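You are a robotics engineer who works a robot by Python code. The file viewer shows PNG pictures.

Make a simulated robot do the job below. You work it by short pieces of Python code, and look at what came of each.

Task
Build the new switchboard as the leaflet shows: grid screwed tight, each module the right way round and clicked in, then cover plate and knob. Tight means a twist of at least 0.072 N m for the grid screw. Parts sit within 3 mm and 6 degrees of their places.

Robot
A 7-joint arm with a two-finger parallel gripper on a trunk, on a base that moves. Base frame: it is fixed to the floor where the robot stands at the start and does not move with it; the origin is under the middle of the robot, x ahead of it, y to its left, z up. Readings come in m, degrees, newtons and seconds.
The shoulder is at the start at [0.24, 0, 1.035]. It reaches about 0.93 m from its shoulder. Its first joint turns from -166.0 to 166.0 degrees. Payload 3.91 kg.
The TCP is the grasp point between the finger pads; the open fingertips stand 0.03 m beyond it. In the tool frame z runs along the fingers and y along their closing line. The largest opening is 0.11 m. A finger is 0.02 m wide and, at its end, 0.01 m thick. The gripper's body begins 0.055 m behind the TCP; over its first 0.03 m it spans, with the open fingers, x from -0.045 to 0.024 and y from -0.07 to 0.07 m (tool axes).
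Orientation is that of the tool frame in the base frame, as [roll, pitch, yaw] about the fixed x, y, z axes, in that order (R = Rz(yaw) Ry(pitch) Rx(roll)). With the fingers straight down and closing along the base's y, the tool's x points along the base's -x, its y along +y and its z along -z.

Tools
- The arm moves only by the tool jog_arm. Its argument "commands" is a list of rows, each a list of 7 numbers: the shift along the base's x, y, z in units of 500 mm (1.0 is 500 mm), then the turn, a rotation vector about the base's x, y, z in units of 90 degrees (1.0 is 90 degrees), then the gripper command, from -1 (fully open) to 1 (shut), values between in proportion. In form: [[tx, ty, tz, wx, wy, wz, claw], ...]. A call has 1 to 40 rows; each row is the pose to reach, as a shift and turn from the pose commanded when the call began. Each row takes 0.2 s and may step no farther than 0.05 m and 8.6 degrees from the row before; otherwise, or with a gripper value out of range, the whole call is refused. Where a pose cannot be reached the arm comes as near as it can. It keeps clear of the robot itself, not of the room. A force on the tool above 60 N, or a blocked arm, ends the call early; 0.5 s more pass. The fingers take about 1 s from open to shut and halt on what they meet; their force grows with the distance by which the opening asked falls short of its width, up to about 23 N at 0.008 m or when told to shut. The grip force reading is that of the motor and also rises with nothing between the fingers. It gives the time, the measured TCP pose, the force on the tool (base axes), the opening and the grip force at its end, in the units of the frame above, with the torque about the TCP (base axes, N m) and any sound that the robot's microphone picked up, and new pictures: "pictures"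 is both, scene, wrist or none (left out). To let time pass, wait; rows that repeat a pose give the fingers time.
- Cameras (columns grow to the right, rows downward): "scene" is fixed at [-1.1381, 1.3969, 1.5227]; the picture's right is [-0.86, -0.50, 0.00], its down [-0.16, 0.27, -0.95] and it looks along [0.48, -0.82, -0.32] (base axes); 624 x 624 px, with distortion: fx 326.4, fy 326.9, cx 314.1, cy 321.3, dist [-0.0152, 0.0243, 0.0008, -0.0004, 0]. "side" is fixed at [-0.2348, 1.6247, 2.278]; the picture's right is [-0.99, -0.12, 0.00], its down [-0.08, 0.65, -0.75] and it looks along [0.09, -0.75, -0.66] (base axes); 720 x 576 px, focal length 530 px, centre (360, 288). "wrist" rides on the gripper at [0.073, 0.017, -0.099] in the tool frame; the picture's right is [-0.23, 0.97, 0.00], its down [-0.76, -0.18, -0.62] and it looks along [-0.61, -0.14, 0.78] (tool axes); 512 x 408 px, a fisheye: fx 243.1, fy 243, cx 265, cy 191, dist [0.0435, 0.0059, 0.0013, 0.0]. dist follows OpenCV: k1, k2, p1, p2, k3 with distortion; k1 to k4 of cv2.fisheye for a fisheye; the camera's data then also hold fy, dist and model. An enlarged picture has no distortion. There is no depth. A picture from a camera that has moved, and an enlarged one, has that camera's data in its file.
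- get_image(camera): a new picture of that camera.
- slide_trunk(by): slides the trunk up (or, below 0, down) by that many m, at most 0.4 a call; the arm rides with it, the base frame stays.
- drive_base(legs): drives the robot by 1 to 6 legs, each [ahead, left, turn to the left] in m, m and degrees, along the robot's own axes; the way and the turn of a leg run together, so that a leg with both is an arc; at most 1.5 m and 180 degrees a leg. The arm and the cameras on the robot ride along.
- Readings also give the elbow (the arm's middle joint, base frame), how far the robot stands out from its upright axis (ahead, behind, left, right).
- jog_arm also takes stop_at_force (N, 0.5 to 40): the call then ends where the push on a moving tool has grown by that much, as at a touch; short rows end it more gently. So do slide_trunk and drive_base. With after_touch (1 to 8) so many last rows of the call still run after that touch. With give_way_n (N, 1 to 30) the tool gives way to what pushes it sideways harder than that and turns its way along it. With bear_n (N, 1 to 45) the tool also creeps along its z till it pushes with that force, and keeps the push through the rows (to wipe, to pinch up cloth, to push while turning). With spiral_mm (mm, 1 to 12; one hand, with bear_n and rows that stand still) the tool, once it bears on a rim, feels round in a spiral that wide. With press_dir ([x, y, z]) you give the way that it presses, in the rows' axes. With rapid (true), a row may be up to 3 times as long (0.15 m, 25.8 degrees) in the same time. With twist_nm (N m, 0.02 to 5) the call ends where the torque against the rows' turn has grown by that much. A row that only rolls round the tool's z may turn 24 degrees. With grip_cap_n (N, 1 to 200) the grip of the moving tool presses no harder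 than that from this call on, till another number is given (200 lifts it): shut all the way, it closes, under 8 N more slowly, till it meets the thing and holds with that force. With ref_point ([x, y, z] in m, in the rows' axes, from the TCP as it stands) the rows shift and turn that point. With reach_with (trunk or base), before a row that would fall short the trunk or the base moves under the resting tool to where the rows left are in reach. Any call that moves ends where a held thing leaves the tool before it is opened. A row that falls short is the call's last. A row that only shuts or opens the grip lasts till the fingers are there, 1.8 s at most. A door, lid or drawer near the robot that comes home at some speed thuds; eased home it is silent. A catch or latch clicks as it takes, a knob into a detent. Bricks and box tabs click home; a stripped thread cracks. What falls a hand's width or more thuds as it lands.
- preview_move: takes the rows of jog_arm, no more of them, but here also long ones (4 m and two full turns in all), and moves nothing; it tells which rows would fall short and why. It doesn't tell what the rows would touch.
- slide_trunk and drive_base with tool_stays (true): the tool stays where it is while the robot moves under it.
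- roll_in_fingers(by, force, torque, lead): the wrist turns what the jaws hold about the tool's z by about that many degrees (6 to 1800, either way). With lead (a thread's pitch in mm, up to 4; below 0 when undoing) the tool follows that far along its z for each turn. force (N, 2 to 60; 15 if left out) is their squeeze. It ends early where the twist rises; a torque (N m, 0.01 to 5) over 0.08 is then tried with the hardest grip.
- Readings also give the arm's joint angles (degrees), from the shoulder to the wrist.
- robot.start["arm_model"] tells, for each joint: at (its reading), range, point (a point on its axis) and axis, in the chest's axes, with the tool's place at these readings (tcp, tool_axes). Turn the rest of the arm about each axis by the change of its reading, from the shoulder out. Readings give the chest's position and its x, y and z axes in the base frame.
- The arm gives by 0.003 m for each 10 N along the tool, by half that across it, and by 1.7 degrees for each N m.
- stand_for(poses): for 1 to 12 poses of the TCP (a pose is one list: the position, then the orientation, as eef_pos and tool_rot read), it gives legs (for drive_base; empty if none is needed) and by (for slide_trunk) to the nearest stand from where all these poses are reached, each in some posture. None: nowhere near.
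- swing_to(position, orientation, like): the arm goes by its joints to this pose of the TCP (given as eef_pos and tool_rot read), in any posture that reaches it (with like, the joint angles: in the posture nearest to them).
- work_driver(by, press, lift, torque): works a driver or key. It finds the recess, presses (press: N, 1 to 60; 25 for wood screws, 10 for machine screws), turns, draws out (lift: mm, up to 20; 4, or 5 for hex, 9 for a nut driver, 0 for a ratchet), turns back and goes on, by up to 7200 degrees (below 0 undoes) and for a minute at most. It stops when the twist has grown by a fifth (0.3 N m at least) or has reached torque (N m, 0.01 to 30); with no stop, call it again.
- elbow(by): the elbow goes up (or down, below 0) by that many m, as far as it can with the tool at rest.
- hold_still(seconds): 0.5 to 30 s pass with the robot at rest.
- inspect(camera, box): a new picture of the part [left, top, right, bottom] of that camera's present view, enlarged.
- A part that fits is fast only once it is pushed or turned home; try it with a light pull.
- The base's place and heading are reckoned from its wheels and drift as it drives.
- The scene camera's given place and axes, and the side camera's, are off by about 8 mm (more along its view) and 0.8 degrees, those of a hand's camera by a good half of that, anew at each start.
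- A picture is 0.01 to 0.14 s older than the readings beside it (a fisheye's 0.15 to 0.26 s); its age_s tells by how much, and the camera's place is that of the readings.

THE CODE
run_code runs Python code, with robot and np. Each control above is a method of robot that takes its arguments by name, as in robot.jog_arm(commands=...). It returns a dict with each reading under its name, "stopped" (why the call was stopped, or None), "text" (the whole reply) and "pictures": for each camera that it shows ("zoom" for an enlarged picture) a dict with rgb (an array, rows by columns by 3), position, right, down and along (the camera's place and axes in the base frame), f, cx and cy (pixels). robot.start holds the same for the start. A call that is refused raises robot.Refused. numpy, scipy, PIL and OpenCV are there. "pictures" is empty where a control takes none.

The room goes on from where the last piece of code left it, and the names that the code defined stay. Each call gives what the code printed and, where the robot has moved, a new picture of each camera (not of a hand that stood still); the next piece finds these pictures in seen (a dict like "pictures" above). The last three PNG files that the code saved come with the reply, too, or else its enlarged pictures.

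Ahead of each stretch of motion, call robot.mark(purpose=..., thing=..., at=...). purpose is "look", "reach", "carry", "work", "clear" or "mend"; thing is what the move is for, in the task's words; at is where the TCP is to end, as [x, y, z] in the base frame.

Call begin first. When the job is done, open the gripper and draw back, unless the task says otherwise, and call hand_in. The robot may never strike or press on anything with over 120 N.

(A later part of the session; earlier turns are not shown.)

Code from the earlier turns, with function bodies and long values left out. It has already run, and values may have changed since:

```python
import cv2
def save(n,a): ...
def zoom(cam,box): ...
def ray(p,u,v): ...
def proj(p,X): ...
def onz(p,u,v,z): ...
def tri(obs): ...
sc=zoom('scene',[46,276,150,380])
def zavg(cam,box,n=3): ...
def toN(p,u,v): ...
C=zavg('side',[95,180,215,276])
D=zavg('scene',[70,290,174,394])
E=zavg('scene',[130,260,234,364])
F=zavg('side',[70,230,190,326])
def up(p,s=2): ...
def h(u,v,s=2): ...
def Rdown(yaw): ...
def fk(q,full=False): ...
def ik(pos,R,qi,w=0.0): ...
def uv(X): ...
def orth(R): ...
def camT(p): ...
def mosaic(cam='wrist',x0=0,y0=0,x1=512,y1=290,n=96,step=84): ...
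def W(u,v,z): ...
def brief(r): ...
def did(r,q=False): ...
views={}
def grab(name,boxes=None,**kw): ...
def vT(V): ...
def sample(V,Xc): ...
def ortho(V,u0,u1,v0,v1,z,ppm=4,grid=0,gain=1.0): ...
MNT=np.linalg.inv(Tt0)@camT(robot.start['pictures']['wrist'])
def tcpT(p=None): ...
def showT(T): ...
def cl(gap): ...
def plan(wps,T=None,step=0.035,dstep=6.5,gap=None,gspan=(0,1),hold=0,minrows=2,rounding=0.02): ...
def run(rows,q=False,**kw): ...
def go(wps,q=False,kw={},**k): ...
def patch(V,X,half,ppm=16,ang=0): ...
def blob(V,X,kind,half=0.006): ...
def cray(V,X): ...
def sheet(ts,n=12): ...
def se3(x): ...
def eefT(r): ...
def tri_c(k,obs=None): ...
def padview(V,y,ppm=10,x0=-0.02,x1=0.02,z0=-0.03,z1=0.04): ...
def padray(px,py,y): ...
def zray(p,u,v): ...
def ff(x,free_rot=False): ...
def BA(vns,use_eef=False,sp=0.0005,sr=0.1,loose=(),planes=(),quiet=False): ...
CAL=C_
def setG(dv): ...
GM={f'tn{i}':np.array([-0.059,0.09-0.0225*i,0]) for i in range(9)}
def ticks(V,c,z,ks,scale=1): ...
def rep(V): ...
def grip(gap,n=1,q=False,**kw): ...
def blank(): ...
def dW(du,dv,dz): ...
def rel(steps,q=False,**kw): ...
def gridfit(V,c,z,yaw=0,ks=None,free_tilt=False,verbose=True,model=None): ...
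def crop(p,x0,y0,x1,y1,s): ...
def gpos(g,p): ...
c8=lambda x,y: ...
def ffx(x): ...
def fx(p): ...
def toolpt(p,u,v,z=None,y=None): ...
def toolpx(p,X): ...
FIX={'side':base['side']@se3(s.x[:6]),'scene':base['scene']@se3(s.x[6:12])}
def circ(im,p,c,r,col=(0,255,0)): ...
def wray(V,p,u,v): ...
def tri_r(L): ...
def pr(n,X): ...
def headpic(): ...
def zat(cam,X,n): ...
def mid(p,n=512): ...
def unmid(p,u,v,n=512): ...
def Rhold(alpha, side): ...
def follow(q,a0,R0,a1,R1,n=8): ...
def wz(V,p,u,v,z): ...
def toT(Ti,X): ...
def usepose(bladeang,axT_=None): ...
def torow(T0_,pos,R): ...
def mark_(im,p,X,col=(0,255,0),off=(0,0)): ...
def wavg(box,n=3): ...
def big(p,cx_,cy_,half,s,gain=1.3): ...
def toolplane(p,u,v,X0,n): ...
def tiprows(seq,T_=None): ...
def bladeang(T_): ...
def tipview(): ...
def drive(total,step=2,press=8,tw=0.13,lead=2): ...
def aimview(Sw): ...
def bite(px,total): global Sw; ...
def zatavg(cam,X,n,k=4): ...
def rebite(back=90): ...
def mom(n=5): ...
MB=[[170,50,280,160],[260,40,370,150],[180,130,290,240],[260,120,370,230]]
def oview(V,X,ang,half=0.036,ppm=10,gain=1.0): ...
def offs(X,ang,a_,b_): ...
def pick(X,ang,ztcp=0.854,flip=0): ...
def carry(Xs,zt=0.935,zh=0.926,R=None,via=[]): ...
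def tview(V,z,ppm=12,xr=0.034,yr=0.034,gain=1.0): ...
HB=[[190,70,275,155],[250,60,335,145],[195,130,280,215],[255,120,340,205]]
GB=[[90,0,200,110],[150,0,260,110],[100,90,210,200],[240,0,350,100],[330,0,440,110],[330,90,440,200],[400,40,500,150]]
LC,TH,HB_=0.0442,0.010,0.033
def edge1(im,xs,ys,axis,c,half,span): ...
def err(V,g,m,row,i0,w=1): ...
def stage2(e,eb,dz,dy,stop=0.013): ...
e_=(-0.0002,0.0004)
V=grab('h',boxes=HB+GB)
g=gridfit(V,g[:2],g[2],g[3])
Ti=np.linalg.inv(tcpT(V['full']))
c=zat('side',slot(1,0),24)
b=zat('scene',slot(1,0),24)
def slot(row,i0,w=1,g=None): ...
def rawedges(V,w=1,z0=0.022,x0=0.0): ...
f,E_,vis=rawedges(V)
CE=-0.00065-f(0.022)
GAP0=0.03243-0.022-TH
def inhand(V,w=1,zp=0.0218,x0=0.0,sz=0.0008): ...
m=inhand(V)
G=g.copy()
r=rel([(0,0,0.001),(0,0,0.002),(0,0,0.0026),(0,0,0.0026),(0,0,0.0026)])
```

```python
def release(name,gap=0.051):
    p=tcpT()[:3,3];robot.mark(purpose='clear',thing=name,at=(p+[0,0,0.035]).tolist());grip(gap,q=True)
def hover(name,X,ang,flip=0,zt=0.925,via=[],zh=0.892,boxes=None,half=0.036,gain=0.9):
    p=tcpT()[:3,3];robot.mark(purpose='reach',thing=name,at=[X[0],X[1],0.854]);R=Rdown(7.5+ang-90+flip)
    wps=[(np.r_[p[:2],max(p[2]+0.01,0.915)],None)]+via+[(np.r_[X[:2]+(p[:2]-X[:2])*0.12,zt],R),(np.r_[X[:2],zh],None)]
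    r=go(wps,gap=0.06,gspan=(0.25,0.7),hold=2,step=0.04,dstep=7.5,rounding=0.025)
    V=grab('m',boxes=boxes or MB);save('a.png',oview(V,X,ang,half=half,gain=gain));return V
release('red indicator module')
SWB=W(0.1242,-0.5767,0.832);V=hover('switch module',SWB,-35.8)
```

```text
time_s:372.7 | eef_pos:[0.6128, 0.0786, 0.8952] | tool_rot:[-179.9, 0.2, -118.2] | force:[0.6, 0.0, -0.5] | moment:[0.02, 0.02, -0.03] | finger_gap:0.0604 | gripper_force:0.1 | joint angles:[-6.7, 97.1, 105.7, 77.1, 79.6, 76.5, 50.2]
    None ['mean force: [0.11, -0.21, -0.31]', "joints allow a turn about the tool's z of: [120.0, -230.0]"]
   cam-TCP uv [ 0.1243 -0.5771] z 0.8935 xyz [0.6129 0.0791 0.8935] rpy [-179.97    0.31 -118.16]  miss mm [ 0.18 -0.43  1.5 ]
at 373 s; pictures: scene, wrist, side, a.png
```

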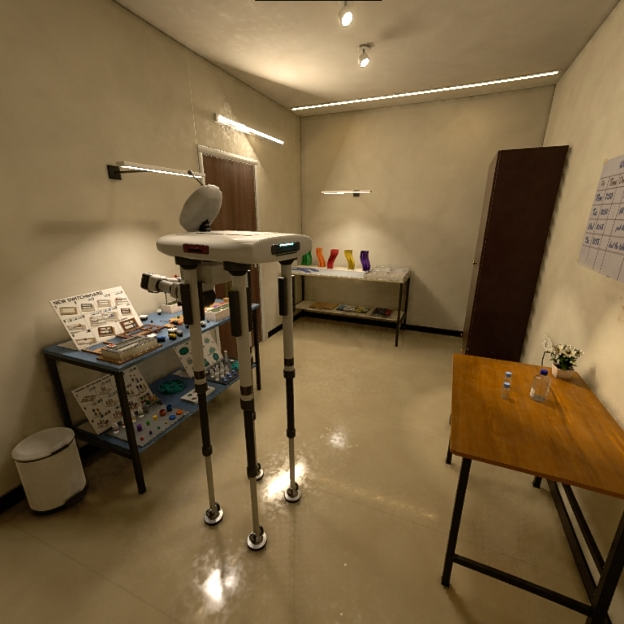

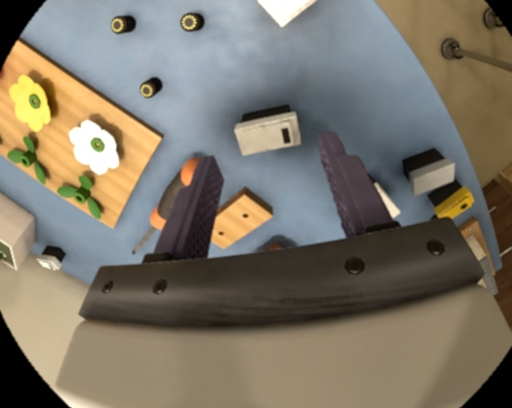

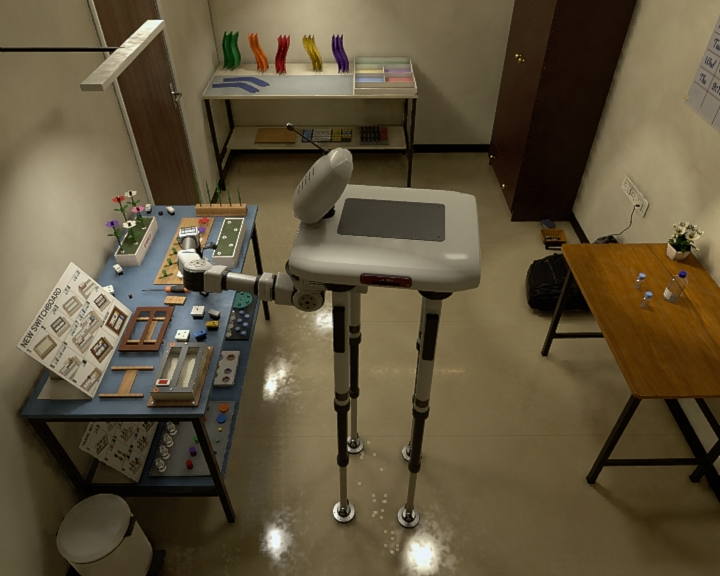

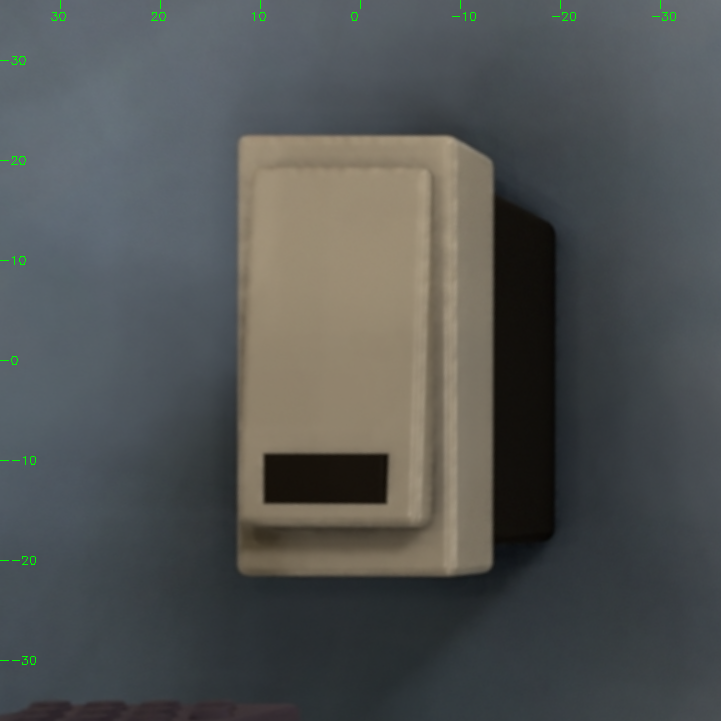

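```python
def rawedges(V,w=1,z0=0.022,x0=0.0,fspan=(-0.019,-0.001)):
    Wd=0.0225*w-0.0005;cx_,cy_,cz=(MNT@CAL)[:3,3];h0=z0-cz
    im,xs,ys=tview(V,z0,xr=0.031+0.011*(w-1),yr=0.027)
    pj=lambda x,z:cx_+(x-cx_)*h0/(z-cz)
    N=edge1(im,xs,ys,0,pj(x0+Wd/2,z0+TH),0.0024,(-0.012,0.015));dx=N[0]-pj(x0+Wd/2,z0+TH)
    F=edge1(im,xs,ys,0,x0-Wd/2+dx+0.0001,0.0007,fspan)
    Bb=edge1(im,xs,ys,0,pj(x0+Wd/2-0.00135,z0+HB_)+dx*0.8,0.0012,(-0.009,0.015))
    vis=np.clip(im,0,255).astype(np.uint8).copy()
    for e in (F,N,Bb): u=int(round((e[0]-xs[0])*12000));cv2.line(vis,(u,200),(u,290),(0,255,0),1)
    un=lambda x,z:cx_+(x-cx_)*(z-cz)/h0
    f=lambda z:np.array([un(F[0],z)+Wd/2,un(N[0],z+TH)-Wd/2,un(Bb[0],z+HB_)-Wd/2])
    return f,(F,N,Bb),vis
def measure(row,i0,w=1,boxes=None,**k):
    global G
    V=grab('h',boxes=boxes or (HB+GB));g=gridfit(V,G[:2],G[2],G[3]);G=g.copy();m=inhand(V,w,**k);return (m,)+err(V,g,m,row,i0,w)
X=offs(SWB,-35.8,0.00045,0.0013);pick(X,-35.8,0.8543)
robot.mark(purpose='carry',thing='switch module',at=(slot(1,1)+[0,0,0.0325]).tolist())
carry(slot(1,1));m,e,eb,dz,dy=measure(1,1);v1_=m['vis']
save('a.png',v1_)
```

```text
gap 0.0431 22.8 [-0.8, 0.5, 0.4] uv [ 0.1247 -0.5761] z 0.8557 xyz [0.6131 0.0802 0.8557] rpy [ 1.7971e+02 -1.4000e-01 -1.1821e+02]
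time_s:379.6 | eef_pos:[0.5643, 0.5676, 0.9272] | tool_rot:[-179.7, -0.2, -82.6] | force:[0.1, -0.9, -0.5] | moment:[-0.01, 0.01, 0.0] | finger_gap:0.0431 | gripper_force:23.2 | joint angles:[-69.6, 106.1, 105.2, 101.3, 76.5, 72.1, 55.5]
    None ['mean force: [0.07, 0.39, -0.53]', "joints allow a turn about the tool's z of: [110.0, -230.0]"]
   cam-TCP uv [ 0.139  -0.0852] z 0.9263 xyz [0.5632 0.5688 0.9263] rpy [-179.73   -0.19  -82.81]  miss mm [-0.33  0.05  0.33]
grid [ 108.3  -143.17  856.11] yaw 0.279 tilt  n 11 rms 0.5
in hand: ztop 22.96 x F,N,B [0.2  0.15 0.29] slope 0.32 strengths [0.32 0.6  0.36]
to slot: cap [-0.4  -1.31] bottom [-0.51 -1.11] cap underside above grid 36.83 yaw err 0.01
at 380 s; pictures: scene, wrist, side, a.png
```

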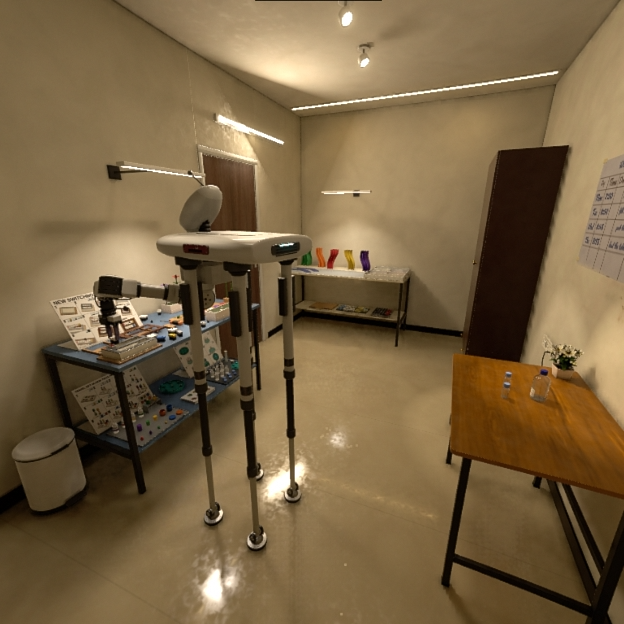

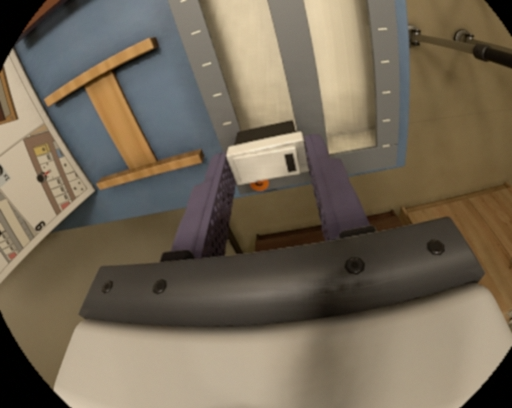

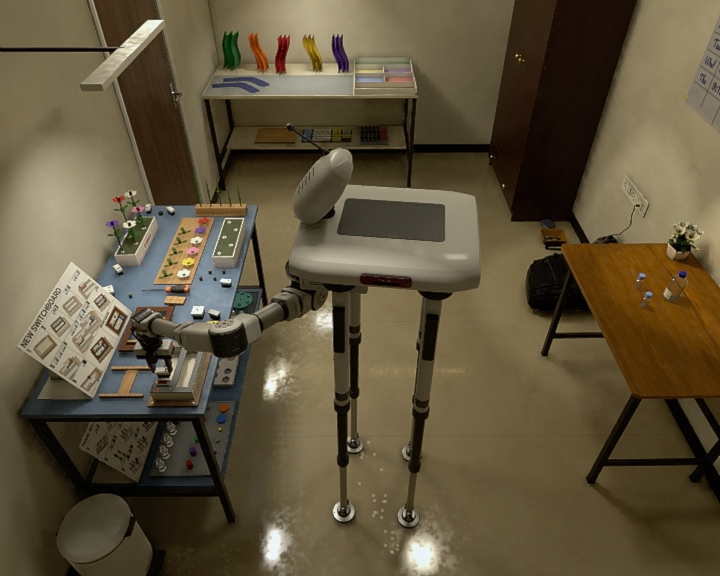

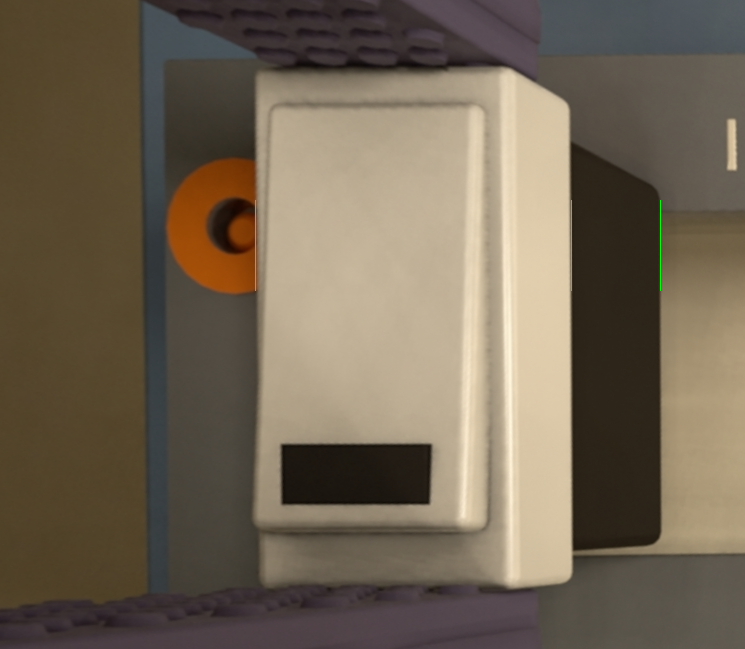

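```python
r=stage2(e,eb,dz,dy)
m,e,eb,dz,dy=measure(1,1)
save('a.png',m['vis'])
```

```text
time_s:381.9 | eef_pos:[0.5649, 0.5675, 0.9042] | tool_rot:[-179.8, -0.2, -82.7] | force:[-0.1, 0.4, 0.1] | moment:[0.01, -0.01, -0.04] | finger_gap:0.0431 | gripper_force:23.4 | joint angles:[-69.0, 104.4, 107.2, 101.1, 78.5, 70.5, 54.9]
    stopped in row 9: the force on the tool changed by as much as was asked; the commanded pose now lies on the row's line, as far along as the tool got ['mean force: [-0.43, 0.93, 3.68]', "joints allow a turn about the tool's z of: [110.0, -230.0]", "stopped in row 9: the force on the tool changed by as much as was asked; the commanded pose now lies on the row's line, as far along as the tool got"]
   cam-TCP uv [ 0.1388 -0.0861] z 0.9037 xyz [0.5631 0.5679 0.9037] rpy [-1.7985e+02 -1.4000e-01 -8.2710e+01]
grid [ 108.15 -142.38  855.16] yaw -0.141 tilt  n 12 rms 0.86
in hand: ztop 22.84 x F,N,B [0.25 0.21 0.34] slope 0.31 strengths [0.2  0.6  0.38]
to slot: cap [0.1  0.19] bottom [0.04 0.36] cap underside above grid 15.22 yaw err -0.5
at 382 s; pictures: scene, wrist, side, a.png
```

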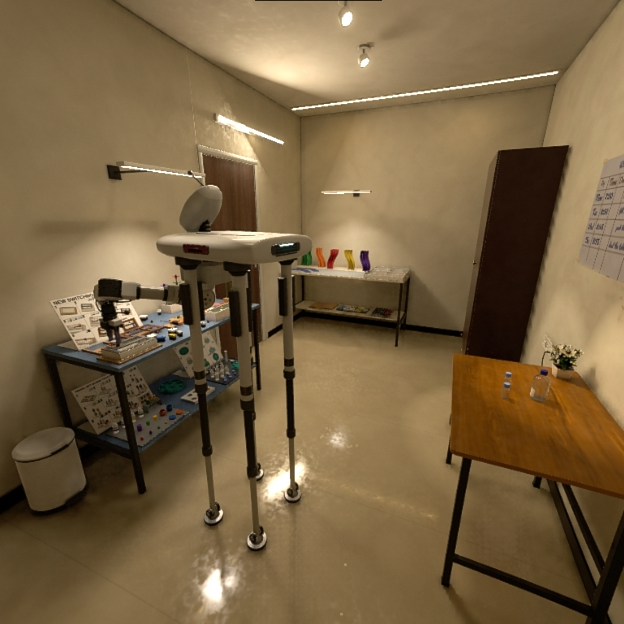

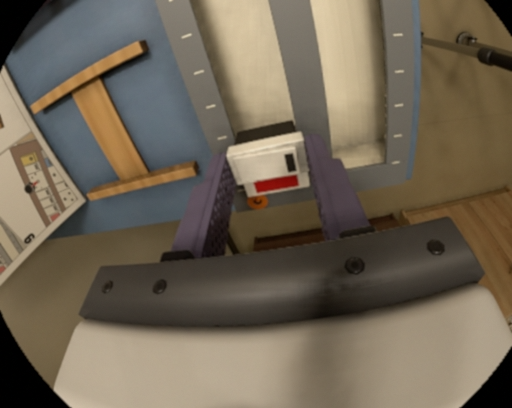

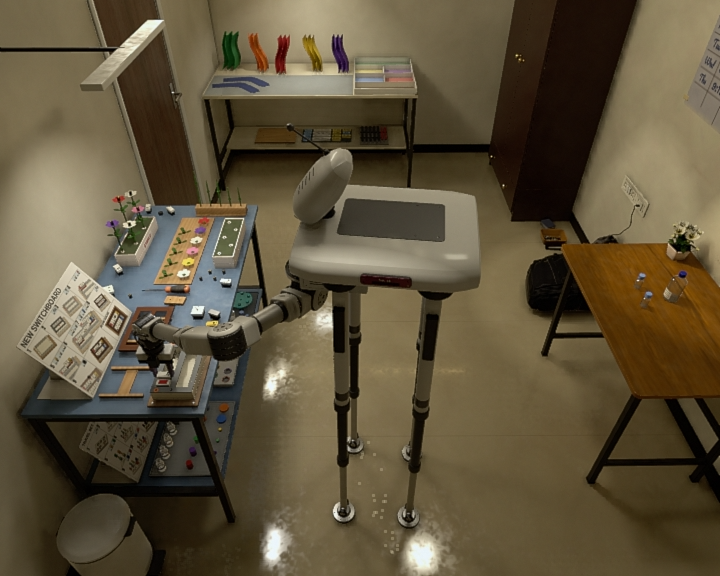

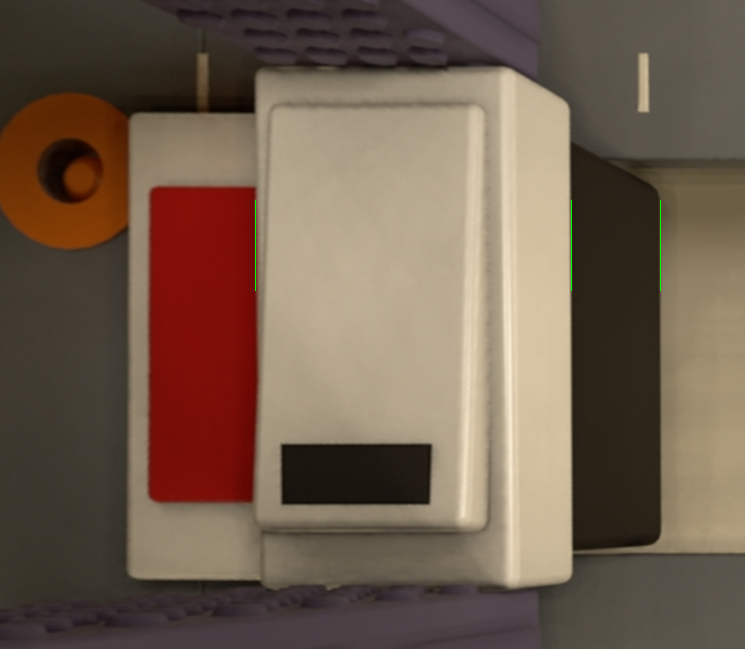

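```python
def press(name,e,dz,dy,over=0.007,lim=19):
    p=tcpT()[:3,3];robot.mark(purpose='work',thing=name,at=(p-[0,0,dz]).tolist())
    D=dz+over;n=int(np.ceil(D/0.002));st=[(e[0]*min(1,i/2),e[1]*min(1,i/2),-D*i/n,dy*min(1,i/2)) for i in range(1,n+1)]
    r=rel(st,stop_at_force=lim,q=True);z1=tcpT()[2,3]
    snd=[l for l in r['text'].split('\n') if 'heard' in l];print('press:',r['stopped'] and r['stopped'][:20],r['force'],snd,'went',round((p[2]-z1)*1000,1),'of',round(dz*1000,1))
    return r,bool(snd)
def pull(r):
    z1=tcpT()[2,3];up_=max(0,r['force'][2])*0.00048+0.0022
    r=rel([(0,0,up_*.5),(0,0,up_*.85),(0,0,up_),(0,0,up_),(0,0,up_)],q=True)
    print('pull:',r['mean force'],'rose',round((tcpT()[2,3]-z1)*1000,1),[l for l in r['text'].split('\n') if 'heard' in l]);return r['mean force'][2]
r,ok=press('switch module',e*0.5,dz,dy*0.7)
if ok: fz=pull(r)
m,e,eb,dz,dy=measure(1,1);save('a.png',m['vis'])
```

```text
press: None [-0.7, 1.0, 16.6] ['heard: snap'] went 14.2 of 15.2
pull: [0.31, 0.79, -4.35] rose 0.8 []
grid [ 107.49 -143.02  855.99] yaw -0.243 tilt  n 11 rms 0.39
in hand: ztop 23.46 x F,N,B [-0.02 -0.1   0.08] slope 0.30 strengths [0.17 0.58 0.39]
to slot: cap [-0.69 -0.03] bottom [-0.72  0.13] cap underside above grid 0.36 yaw err 0.01
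at 386 s; pictures: scene, wrist, side, a.png
```

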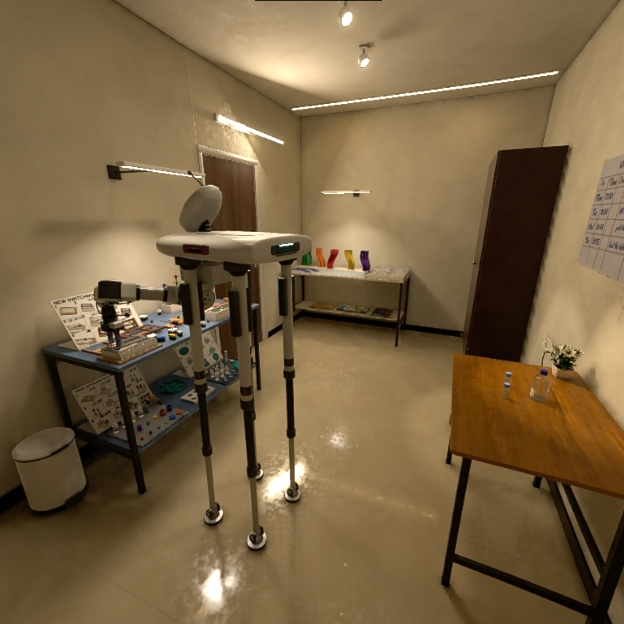

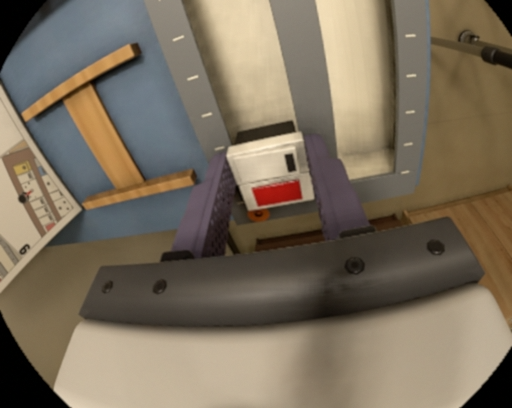

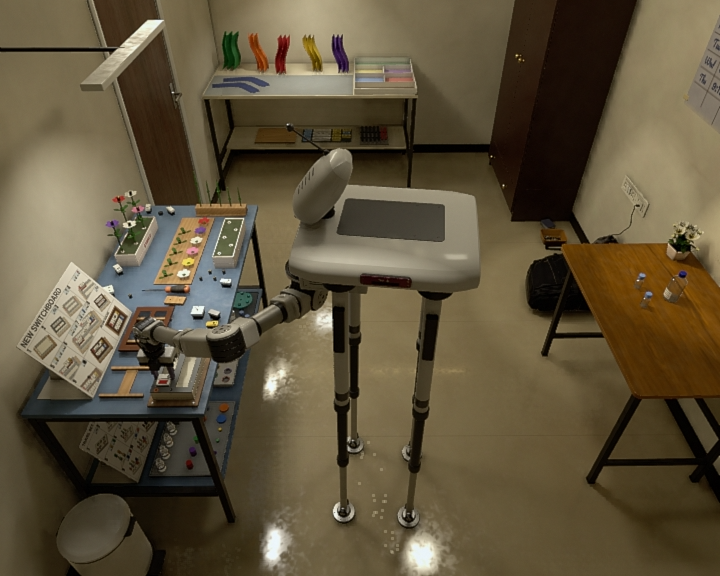

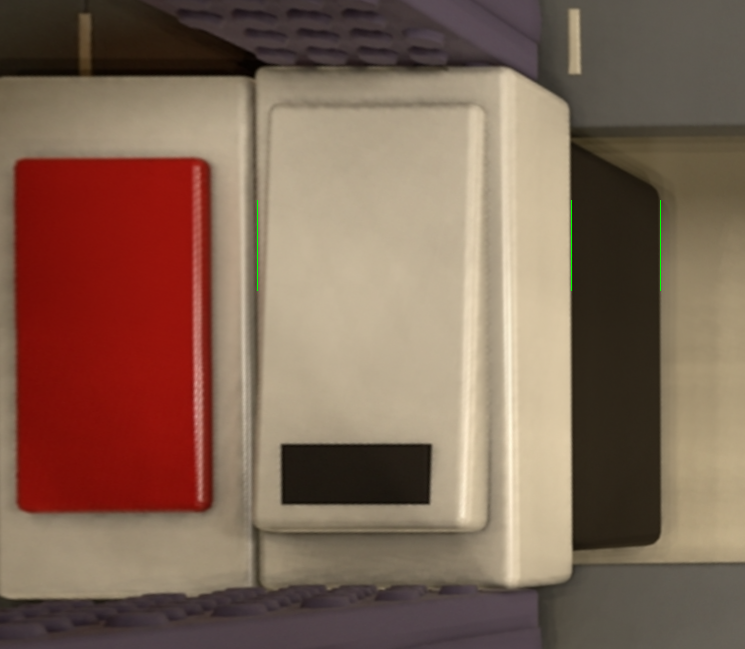

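```python
release('switch module')
V=grab('t',boxes=HB+[[195,160,280,245],[255,150,340,235]]);im,xs,ys=tview(V,0.023,xr=0.036,yr=0.03);save('b.png',np.clip(im,0,255))
SWA=W(0.0405,-0.6265,0.832);V=hover('switch module',SWA,-4)
c=zatavg('side',slot(1,1),24,2);save('c.png',c['rgb'])
```

```text
time_s:390.7 | eef_pos:[0.5368, 0.0188, 0.8938] | tool_rot:[-179.8, 0.0, -86.1] | force:[0.3, 0.4, 0.6] | moment:[-0.03, 0.02, 0.02] | finger_gap:0.0593 | gripper_force:0.1 | joint angles:[-1.3, 99.4, 107.0, 85.2, 79.1, 74.2, 5.4]
    None ['mean force: [-0.16, -0.55, 0.03]', "joints allow a turn about the tool's z of: [160.0, -190.0]"]
   cam-TCP uv [ 0.0414 -0.6261] z 0.8922 xyz [0.537  0.0198 0.8922] rpy [-1.7981e+02  9.0000e-02 -8.6200e+01]  miss mm [0.8  0.55 0.17]
at 391 s; pictures: scene, wrist, side, b.png, a.png, c.png
```

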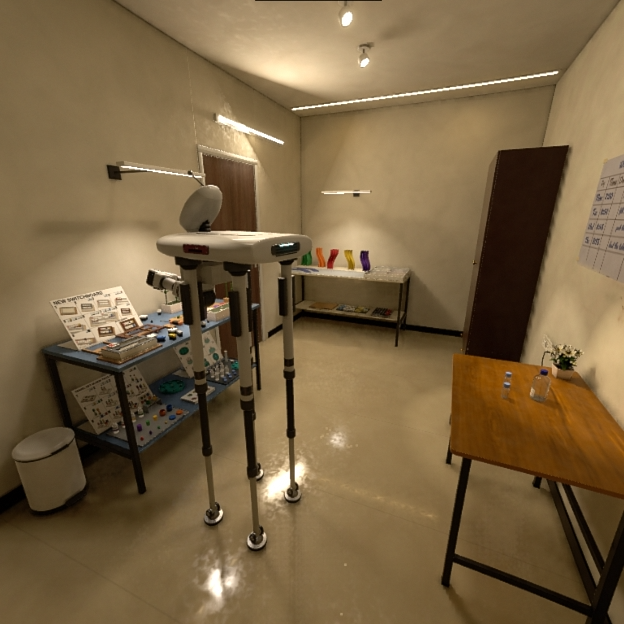

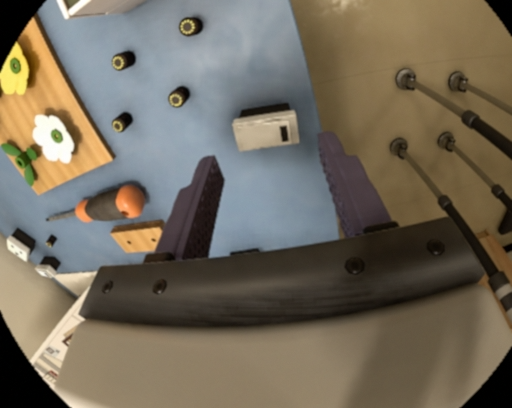

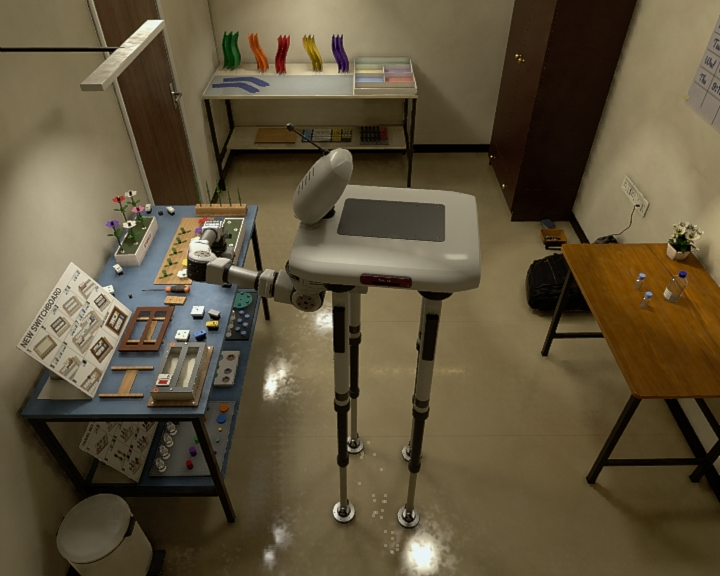

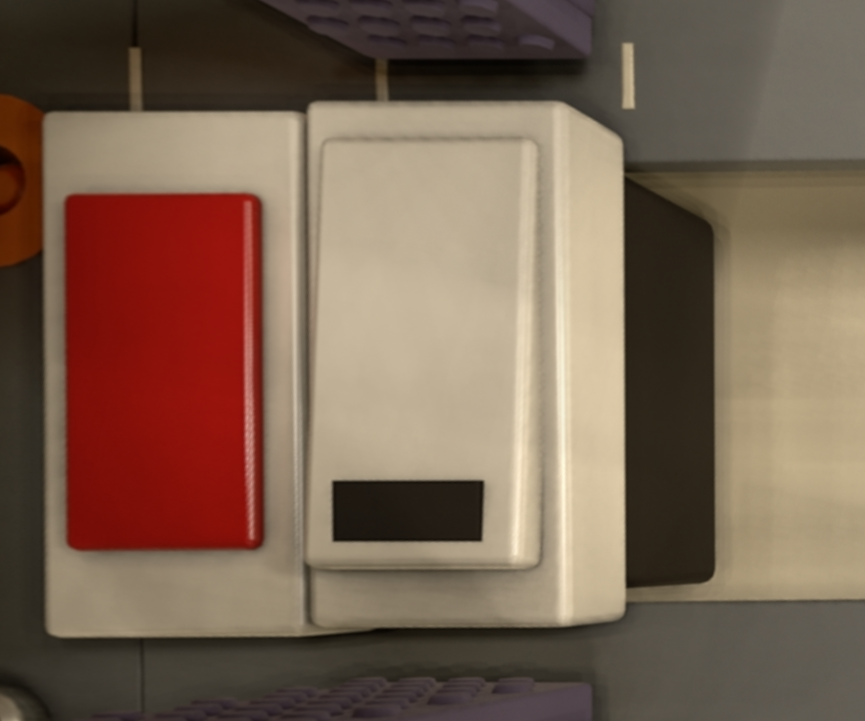

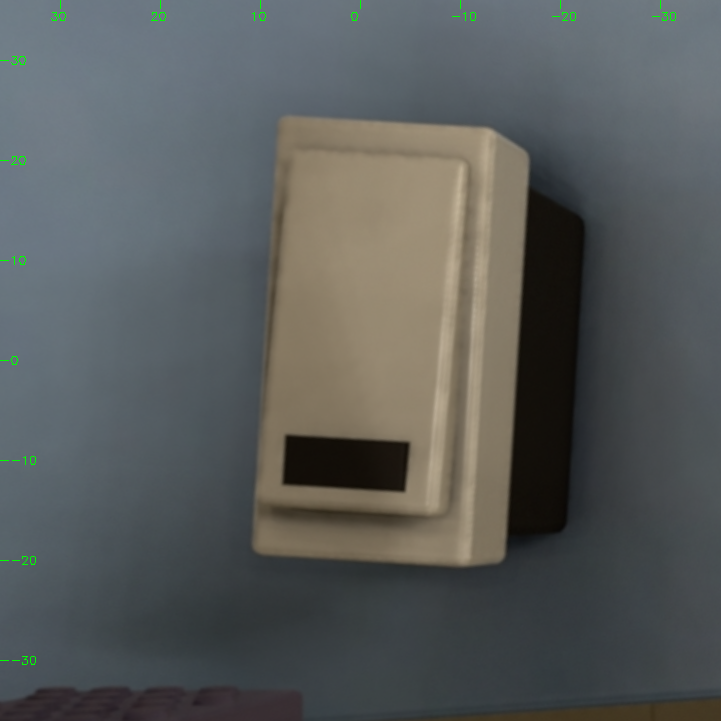

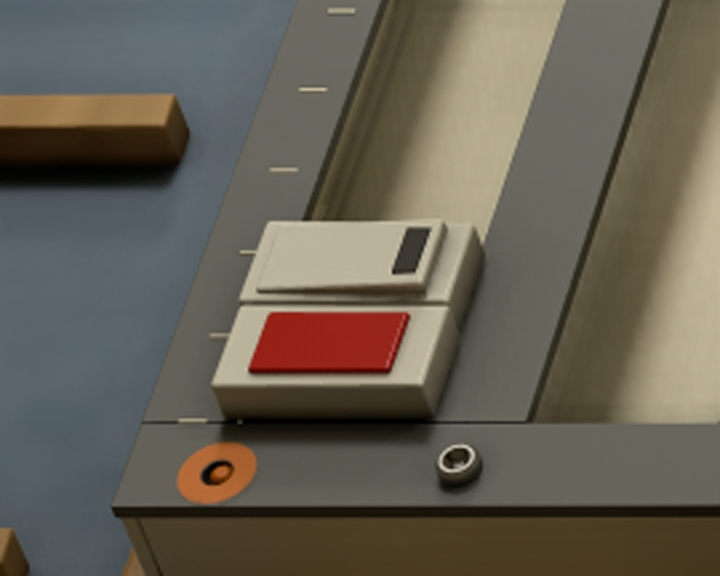

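```python
_patch0=patch;_cray0=cray;_vT0=vT;_sample0=sample
def vT(V): return FIX[V['fixed']] if 'fixed' in V else _vT0(V)
def sample(V,Xc):
    if 'fixed' not in V: return _sample0(V,Xc)
    p=V['p'];return cv2.remap(p['rgb'].astype(np.float32),(p['f']*Xc[...,0]/Xc[...,2]+p['cx']).astype(np.float32),(p['f']*Xc[...,1]/Xc[...,2]+p['cy']).astype(np.float32),cv2.INTER_CUBIC)
def togrid(g,X):
    d=uv(X)-g[:2];c_,s_=np.cos(np.radians(g[3])),np.sin(np.radians(g[3]));return np.array([c_*d[0]+s_*d[1],-s_*d[0]+c_*d[1],X[2]-g[2]])
def gray(V,g,X):
    o=vT(V)[:3,3];a_,b_=togrid(g,o),togrid(g,X);return a_,(b_-a_)/np.linalg.norm(b_-a_)
def sidereg(n=3):
    Vs=dict(fixed='side',p=zavg('side',[135,335,225,407],n));g0=np.array([.1088,-.1435,.855,-.25]);D=[];K=[]
    for k in GM:
        if k[0]!='t': continue
        Xp=gpos(g0,GM[k]);X,vis,dia=blob(Vs,Xp,'light',0.006)
        if X is not None and 2.2<dia<4.2: D.append(uv(X)-uv(Xp));K.append(k)
    D=np.array(D);md=np.median(D,0);ok=np.linalg.norm(D-md,axis=1)<0.0007
    Pm=np.array([GM[k][:2] for k in K])[ok];A_=np.c_[np.ones(ok.sum()),Pm];co=np.linalg.lstsq(A_,D[ok],rcond=None)[0]
    print('side ticks',ok.sum(),'offset',(co[0]*1000).round(2),'rms',(np.std(D[ok]-A_@co,0)*1000).round(2))
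    def sray(X):
        o,d=gray(Vs,g0,X);q=o+d*(0-o[2])/d[2];q[:2]-=np.r_[1,q[:2]]@co;return o,(q-o)/np.linalg.norm(q-o)
    return Vs,g0,sray
Vs,g0,sray=sidereg()
Vt=views['t'];gt=G
for nm,pm,kind,half in [('lens',[.031,.07875,.0115],'red',.019),('mark',[.031-.012,.05625,.0135],'dark',.0085)]:
    X1,v1_,d1=blob(Vt,gpos(gt,pm),kind,half);X2,v2_,d2=blob(Vs,gpos(g0,pm),kind,half)
    X,e_=tri_r([gray(Vt,gt,X1),sray(X2)]);print(nm,(X*1000).round(2),e_,d1,d2)
```

```text
side ticks 16 offset [-0.1 -0.2] rms [0.07 0.07]
lens [30.79 78.57 11.4 ] [0.03, 0.03] 24.614387118249446 24.114206720315554
mark [18.88 56.46 14.45] [0.05, 0.05] 8.844892024079433 8.789754131212769
at 391 s; pictures: 776_zoom.png, 777_zoom.png, 778_zoom.png
```

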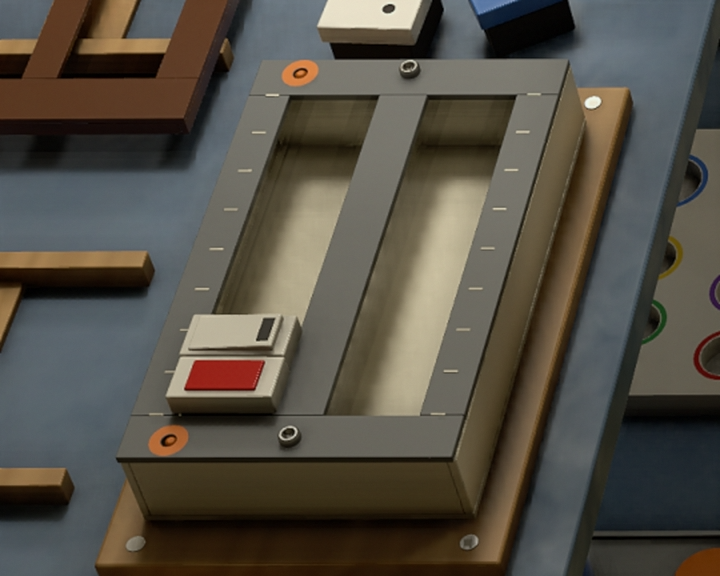

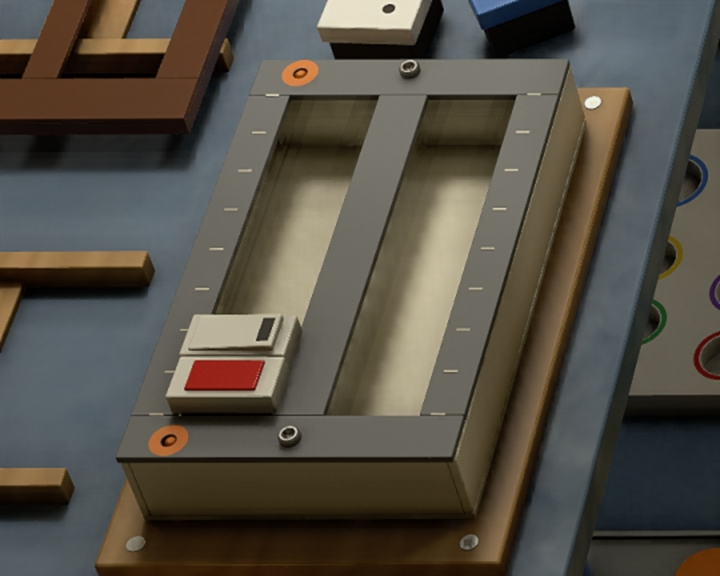

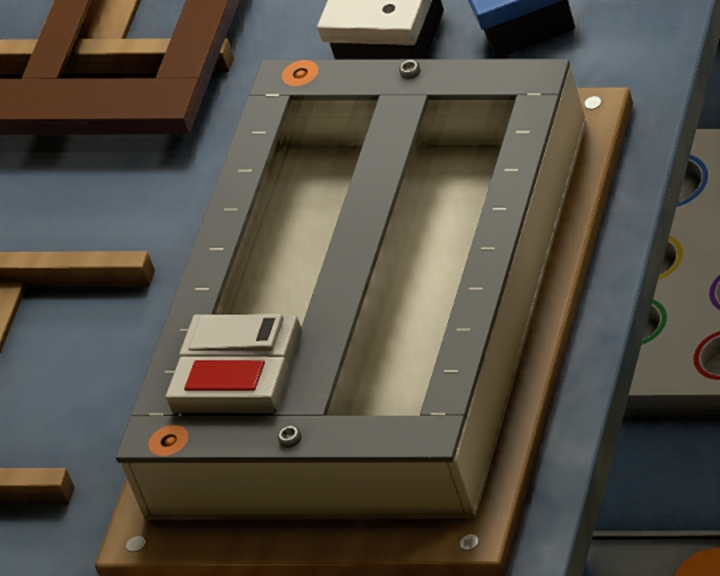

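```python
def carry(Xs,zt=0.935,zh=0.926,R=None,via=[]):
    p=tcpT()[:3,3];R=Rdown(7.5-0.2-90) if R is None else R
    pre=[(np.r_[p[:2]+(Xs[:2]-p[:2])*0.12,zt],None)] if not via else via
    return go([(np.r_[p[:2],0.90],None)]+pre+[(np.r_[Xs[:2],zt],R),(np.r_[Xs[:2],zh],None)],hold=2,step=0.033,dstep=7.5,rounding=0.02,q=True)
def stage2(e,eb,dz,dy,stop=0.0175):
    e_=(e+eb)/2;D=dz-stop;d0=dz-0.023-0.003
    st=[(e_[0]*.6,e_[1]*.6,-max(d0*.35,0.001),dy*.6),(e_[0],e_[1],-max(d0*.8,0.002),dy),(e_[0],e_[1],-max(d0,0.003),dy)]
    z=max(d0,0.003)
    while z<D-1e-6: z=min(D,z+0.0035);st.append((e_[0],e_[1],-z,dy))
    r=rel(st+[st[-1]]*2,stop_at_force=5,q=True);print('stage2',r['stopped'] and r['stopped'][:20],r.get('mean force'));return r
def place(name,row,i0,w=1,comp=(0,0),boxes=None,**k):
    m,e,eb,dz,dy=measure(row,i0,w,boxes,**k)
    if np.abs(e).max()>0.005 or abs(m['xF']-m['xN'])>0.0005 or abs(m['xB']-m['xN'])>0.001: print('CHECK');save('a.png',m['vis']);return False
    r=stage2(e,eb,dz,dy);m,e,eb,dz,dy=measure(row,i0,w,boxes,**k)
    if np.abs(e).max()>0.0012 or dz>0.021 or abs(m['xF']-m['xN'])>0.0005: print('CHECK 2');save('a.png',m['vis']);return False
    r,ok=press(name,e+np.array(comp),dz,dy*0.7)
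    if ok: fz=pull(r);ok=fz<-2
    m,e,eb,dz,dy=measure(row,i0,w,boxes,**k);save('a.png',m['vis']);return ok
X=offs(SWA,-4,0.0019,-0.0014);pick(X,-7.5,0.8535)
robot.mark(purpose='carry',thing='switch module',at=(slot(1,2)+[0,0,0.0325]).tolist())
carry(slot(1,2));print(place('switch module',1,2,comp=(-0.0004,0)))
```

```text
gap 0.0436 23.4 [0.2, 0.1, 0.2] uv [ 0.0417 -0.6271] z 0.8534 xyz [0.5375 0.0188 0.8534] rpy [ 1.800e+02  7.000e-02 -8.996e+01]
grid [ 108.27 -141.98  854.64] yaw 0.38 tilt  n 14 rms 1.36
in hand: ztop 20.68 x F,N,B [0.46 0.5  0.63] slope 0.76 strengths [0.26 0.57 0.36]
to slot: cap [0.31 0.88] bottom [0.28 1.11] cap underside above grid 40.31 yaw err -0.57
stage2 None [0.02, -0.14, 0.79]
grid [ 109.   -143.06  855.2 ] yaw -0.266 tilt  n 12 rms 0.38
in hand: ztop 22.04 x F,N,B [-0.15 -0.16  0.06] slope 0.75 strengths [0.04 0.57 0.37]
to slot: cap [0.34 0.01] bottom [0.35 0.32] cap underside above grid 16.79 yaw err -0.58
press: None [-1.8, 1.5, 16.9] ['heard: snap'] went 15.1 of 16.8
pull: [3.36, 0.73, -4.31] rose -0.0 []
grid [ 107.99 -143.2   855.96] yaw -0.23 tilt  n 12 rms 0.64
in hand: ztop 22.42 x F,N,B [-0.32 -0.34 -0.11] slope 0.73 strengths [0.24 0.56 0.39]
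to slot: cap [-0.29 -0.05] bottom [-0.35  0.22] cap underside above grid 0.5 yaw err -0.03
True
at 403 s; pictures: scene, wrist, side, a.png
```

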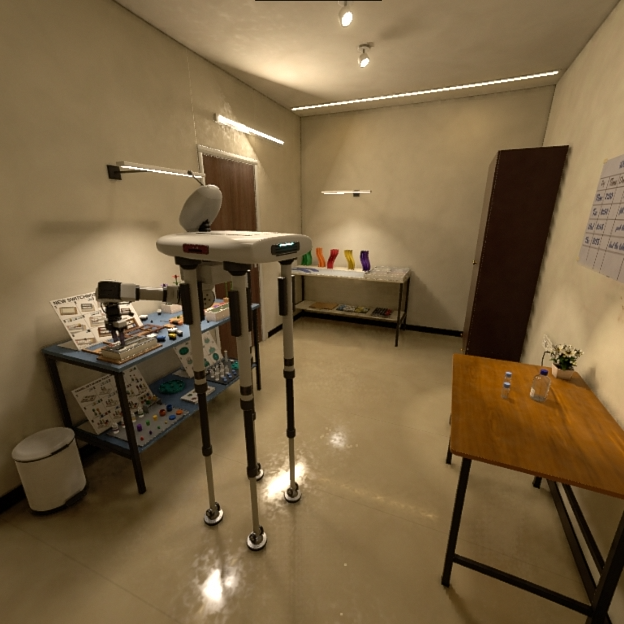

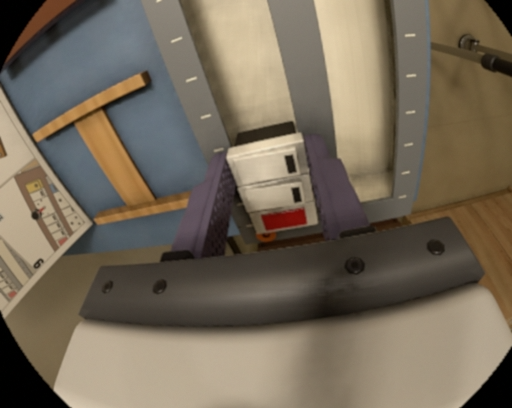

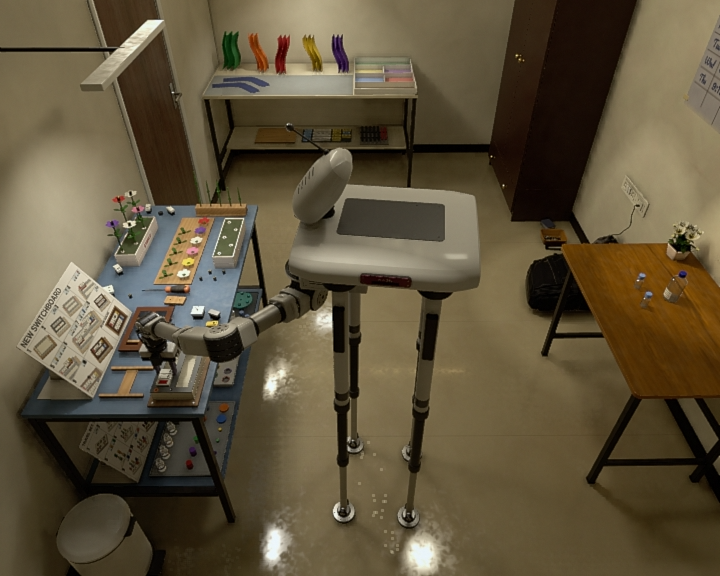

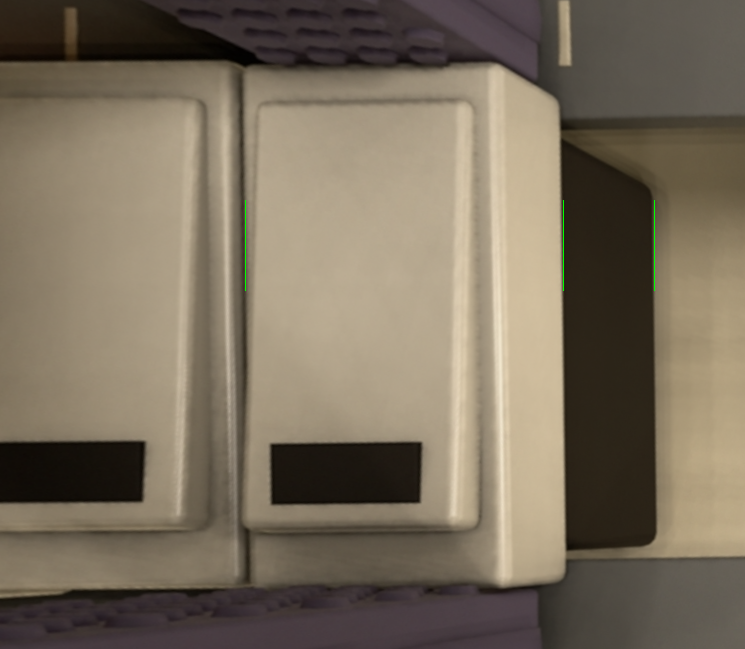

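```python
def T2(*obs):
    X,e=tri([(fx(p),*h(u,v)) for p,u,v in obs]);return X,np.round(np.array(e)*1000,1)
def Z(p,u,v,z): return onz(fx(p),*h(u,v),z)
def f3(X): return np.r_[uv(X),X[2]].__mul__(1000).round(0)
FF=zavg('side',[70,230,190,326],2);CC=zavg('side',[95,180,215,276],2)
print('swC',[f3(Z(F,*xy,0.832)) for xy in [(517,435),(573,410),(630,473),(568,490)]])
print('swD',[f3(Z(C,*xy,0.832)) for xy in [(611,293),(664,290),(662,347),(603,351)]])
print('swE',[f3(Z(C,*xy,0.832)) for xy in [(852,332),(897,312),(955,351),(908,372)]])
print('sock2',[f3(Z(F,*xy,0.832)) for xy in [(503,661),(525,735)]],[f3(Z(D,*xy,0.832)) for xy in [(928,299),(857,298),(895,319)]])
for n,o in dict(pl_FL=[(C,481,901),(E,486,548)],pl_BL=[(C,238,903),(E,378,531)],pl_FR=[(C,718,442),(E,824,440)],
  purple_stem=[(C,333,859),(E,443,530)],purple_leafhub=[(C,255,650),(E,423,385)],purple_leaf_back=[(C,146,662),(E,362,379)],purple_leaf_front=[(C,326,659),(E,468,368)],
  white_top=[(C,407,508),(E,541,341)],pink_top=[(C,510,325),(E,681,303)],white2_stem=[(C,533,488),(E,718,445)]).items():
    X,e=T2(*o);print(n,f3(X),e)
print('petals',[f3(Z(C,*xy,1.008)) for xy in [(125,541),(289,500),(190,566),(240,478)]])
print('leaflet corners',T2((F,748,991),(D,874,420)),f3(T2((F,17,382),(sc,893,123))[0]))
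V=views['v8'];save('a.png',np.hstack([ortho(views['v1'],0.42,0.58,-0.80,-0.44,0.832,3,0.02),ortho(V,0.42,0.58,-0.70,-0.44,0.832,3,0.02)]))
```

```text
swC [array([ 546., -726.,  832.]), array([ 531., -740.,  832.]), array([ 498., -704.,  832.]), array([ 517., -695.,  832.])]
swD [array([  551., -1219.,   832.]), array([  529., -1221.,   832.]), array([  517., -1178.,   832.]), array([  541., -1175.,   832.])]
swE [array([  442., -1189.,   832.]), array([  427., -1204.,   832.]), array([  395., -1174.,   832.]), array([  410., -1159.,   832.])]
sock2 [array([ 508., -601.,  832.]), array([ 488., -563.,  832.])] [array([ 508., -602.,  832.]), array([ 548., -587.,  832.]), array([ 493., -566.,  832.])]
pl_FL [ 454. -765.  864.] [0.6 0.6]
pl_BL [ 540. -761.  866.] [0.8 0.8]
pl_FR [  452. -1061.   864.] [0.8 0.8]
purple_stem [ 517. -791.  862.] [0.1 0.1]
purple_leafhub [ 518. -792.  955.] [0.3 0.3]
purple_leaf_back [ 550. -777.  960.] [0.7 0.7]
purple_leaf_front [ 484. -789.  964.] [9.4 9.4]
white_top [ 477. -852.  975.] [0. 0.]
pink_top [ 477. -973.  975.] [0.2 0.2]
white2_stem [  518. -1032.   861.] [0.1 0.1]
petals [array([ 544., -784., 1008.]), array([ 495., -809., 1008.]), array([ 516., -769., 1008.]), array([ 517., -823., 1008.])]
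leaflet corners (array([0.84720956, 0.23840329, 0.82155773]), array([1.9, 1.9])) [ 539. -466. 1064.]
at 403 s; pictures: a.png
```

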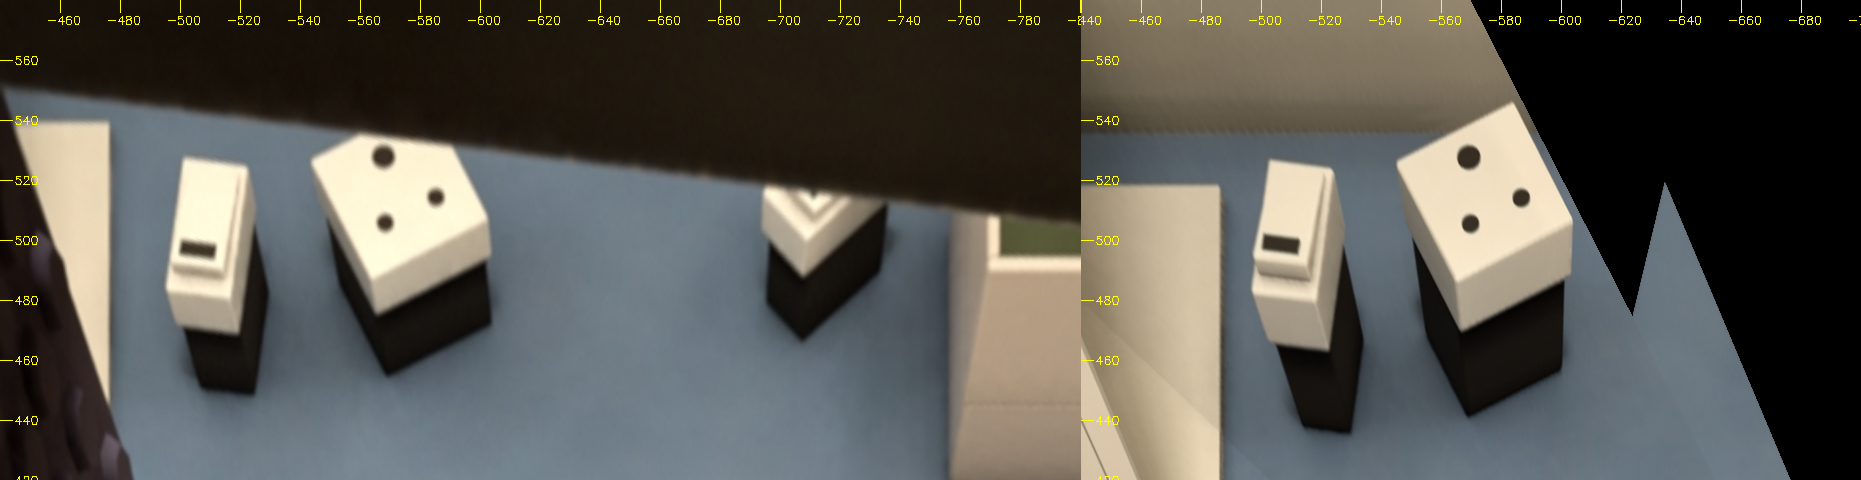

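```python
T=tcpT()
def outline(p,T):
    im=np.clip(255*(p['rgb']/255.)**0.65,0,255).astype(np.uint8).copy();q=fx(p)
    def box(x0,x1,y0,y1,z,col):
        P_=np.array([[x0,y0,z],[x1,y0,z],[x1,y1,z],[x0,y1,z]])@T[:3,:3].T+T[:3,3];cv2.polylines(im,[np.int32(proj(q,P_)*16)],True,col,1,cv2.LINE_AA,4)
    box(-.024,.024,-.07,.07,-.055,(0,255,0));box(-.024,.024,-.055,.055,-.10,(255,255,0));box(-.045,-.024,-.022,.022,-.055,(255,0,0))
    t_=np.linspace(0,2*np.pi,30)
    for z in (-.13,-.205): cv2.polylines(im,[np.int32(proj(q,np.c_[.04*np.cos(t_),.04*np.sin(t_),np.full(30,z)]@T[:3,:3].T+T[:3,3])*16)],True,(0,255,255),1,cv2.LINE_AA,4)
    return im
X=T[:3,3]+[0,0,0.1];b=zat('scene',X,62);c=zat('side',X,100)
save('a.png',np.hstack([outline(b,T)[24:600],outline(c,T)]))
w=zoom('side',[0,400,120,496]);w2=zoom('scene',[0,330,104,434]);save('b.png',np.hstack([w['rgb'],w2['rgb'][24:600]]))
```

```text
at 403 s; pictures: a.png, b.png
```

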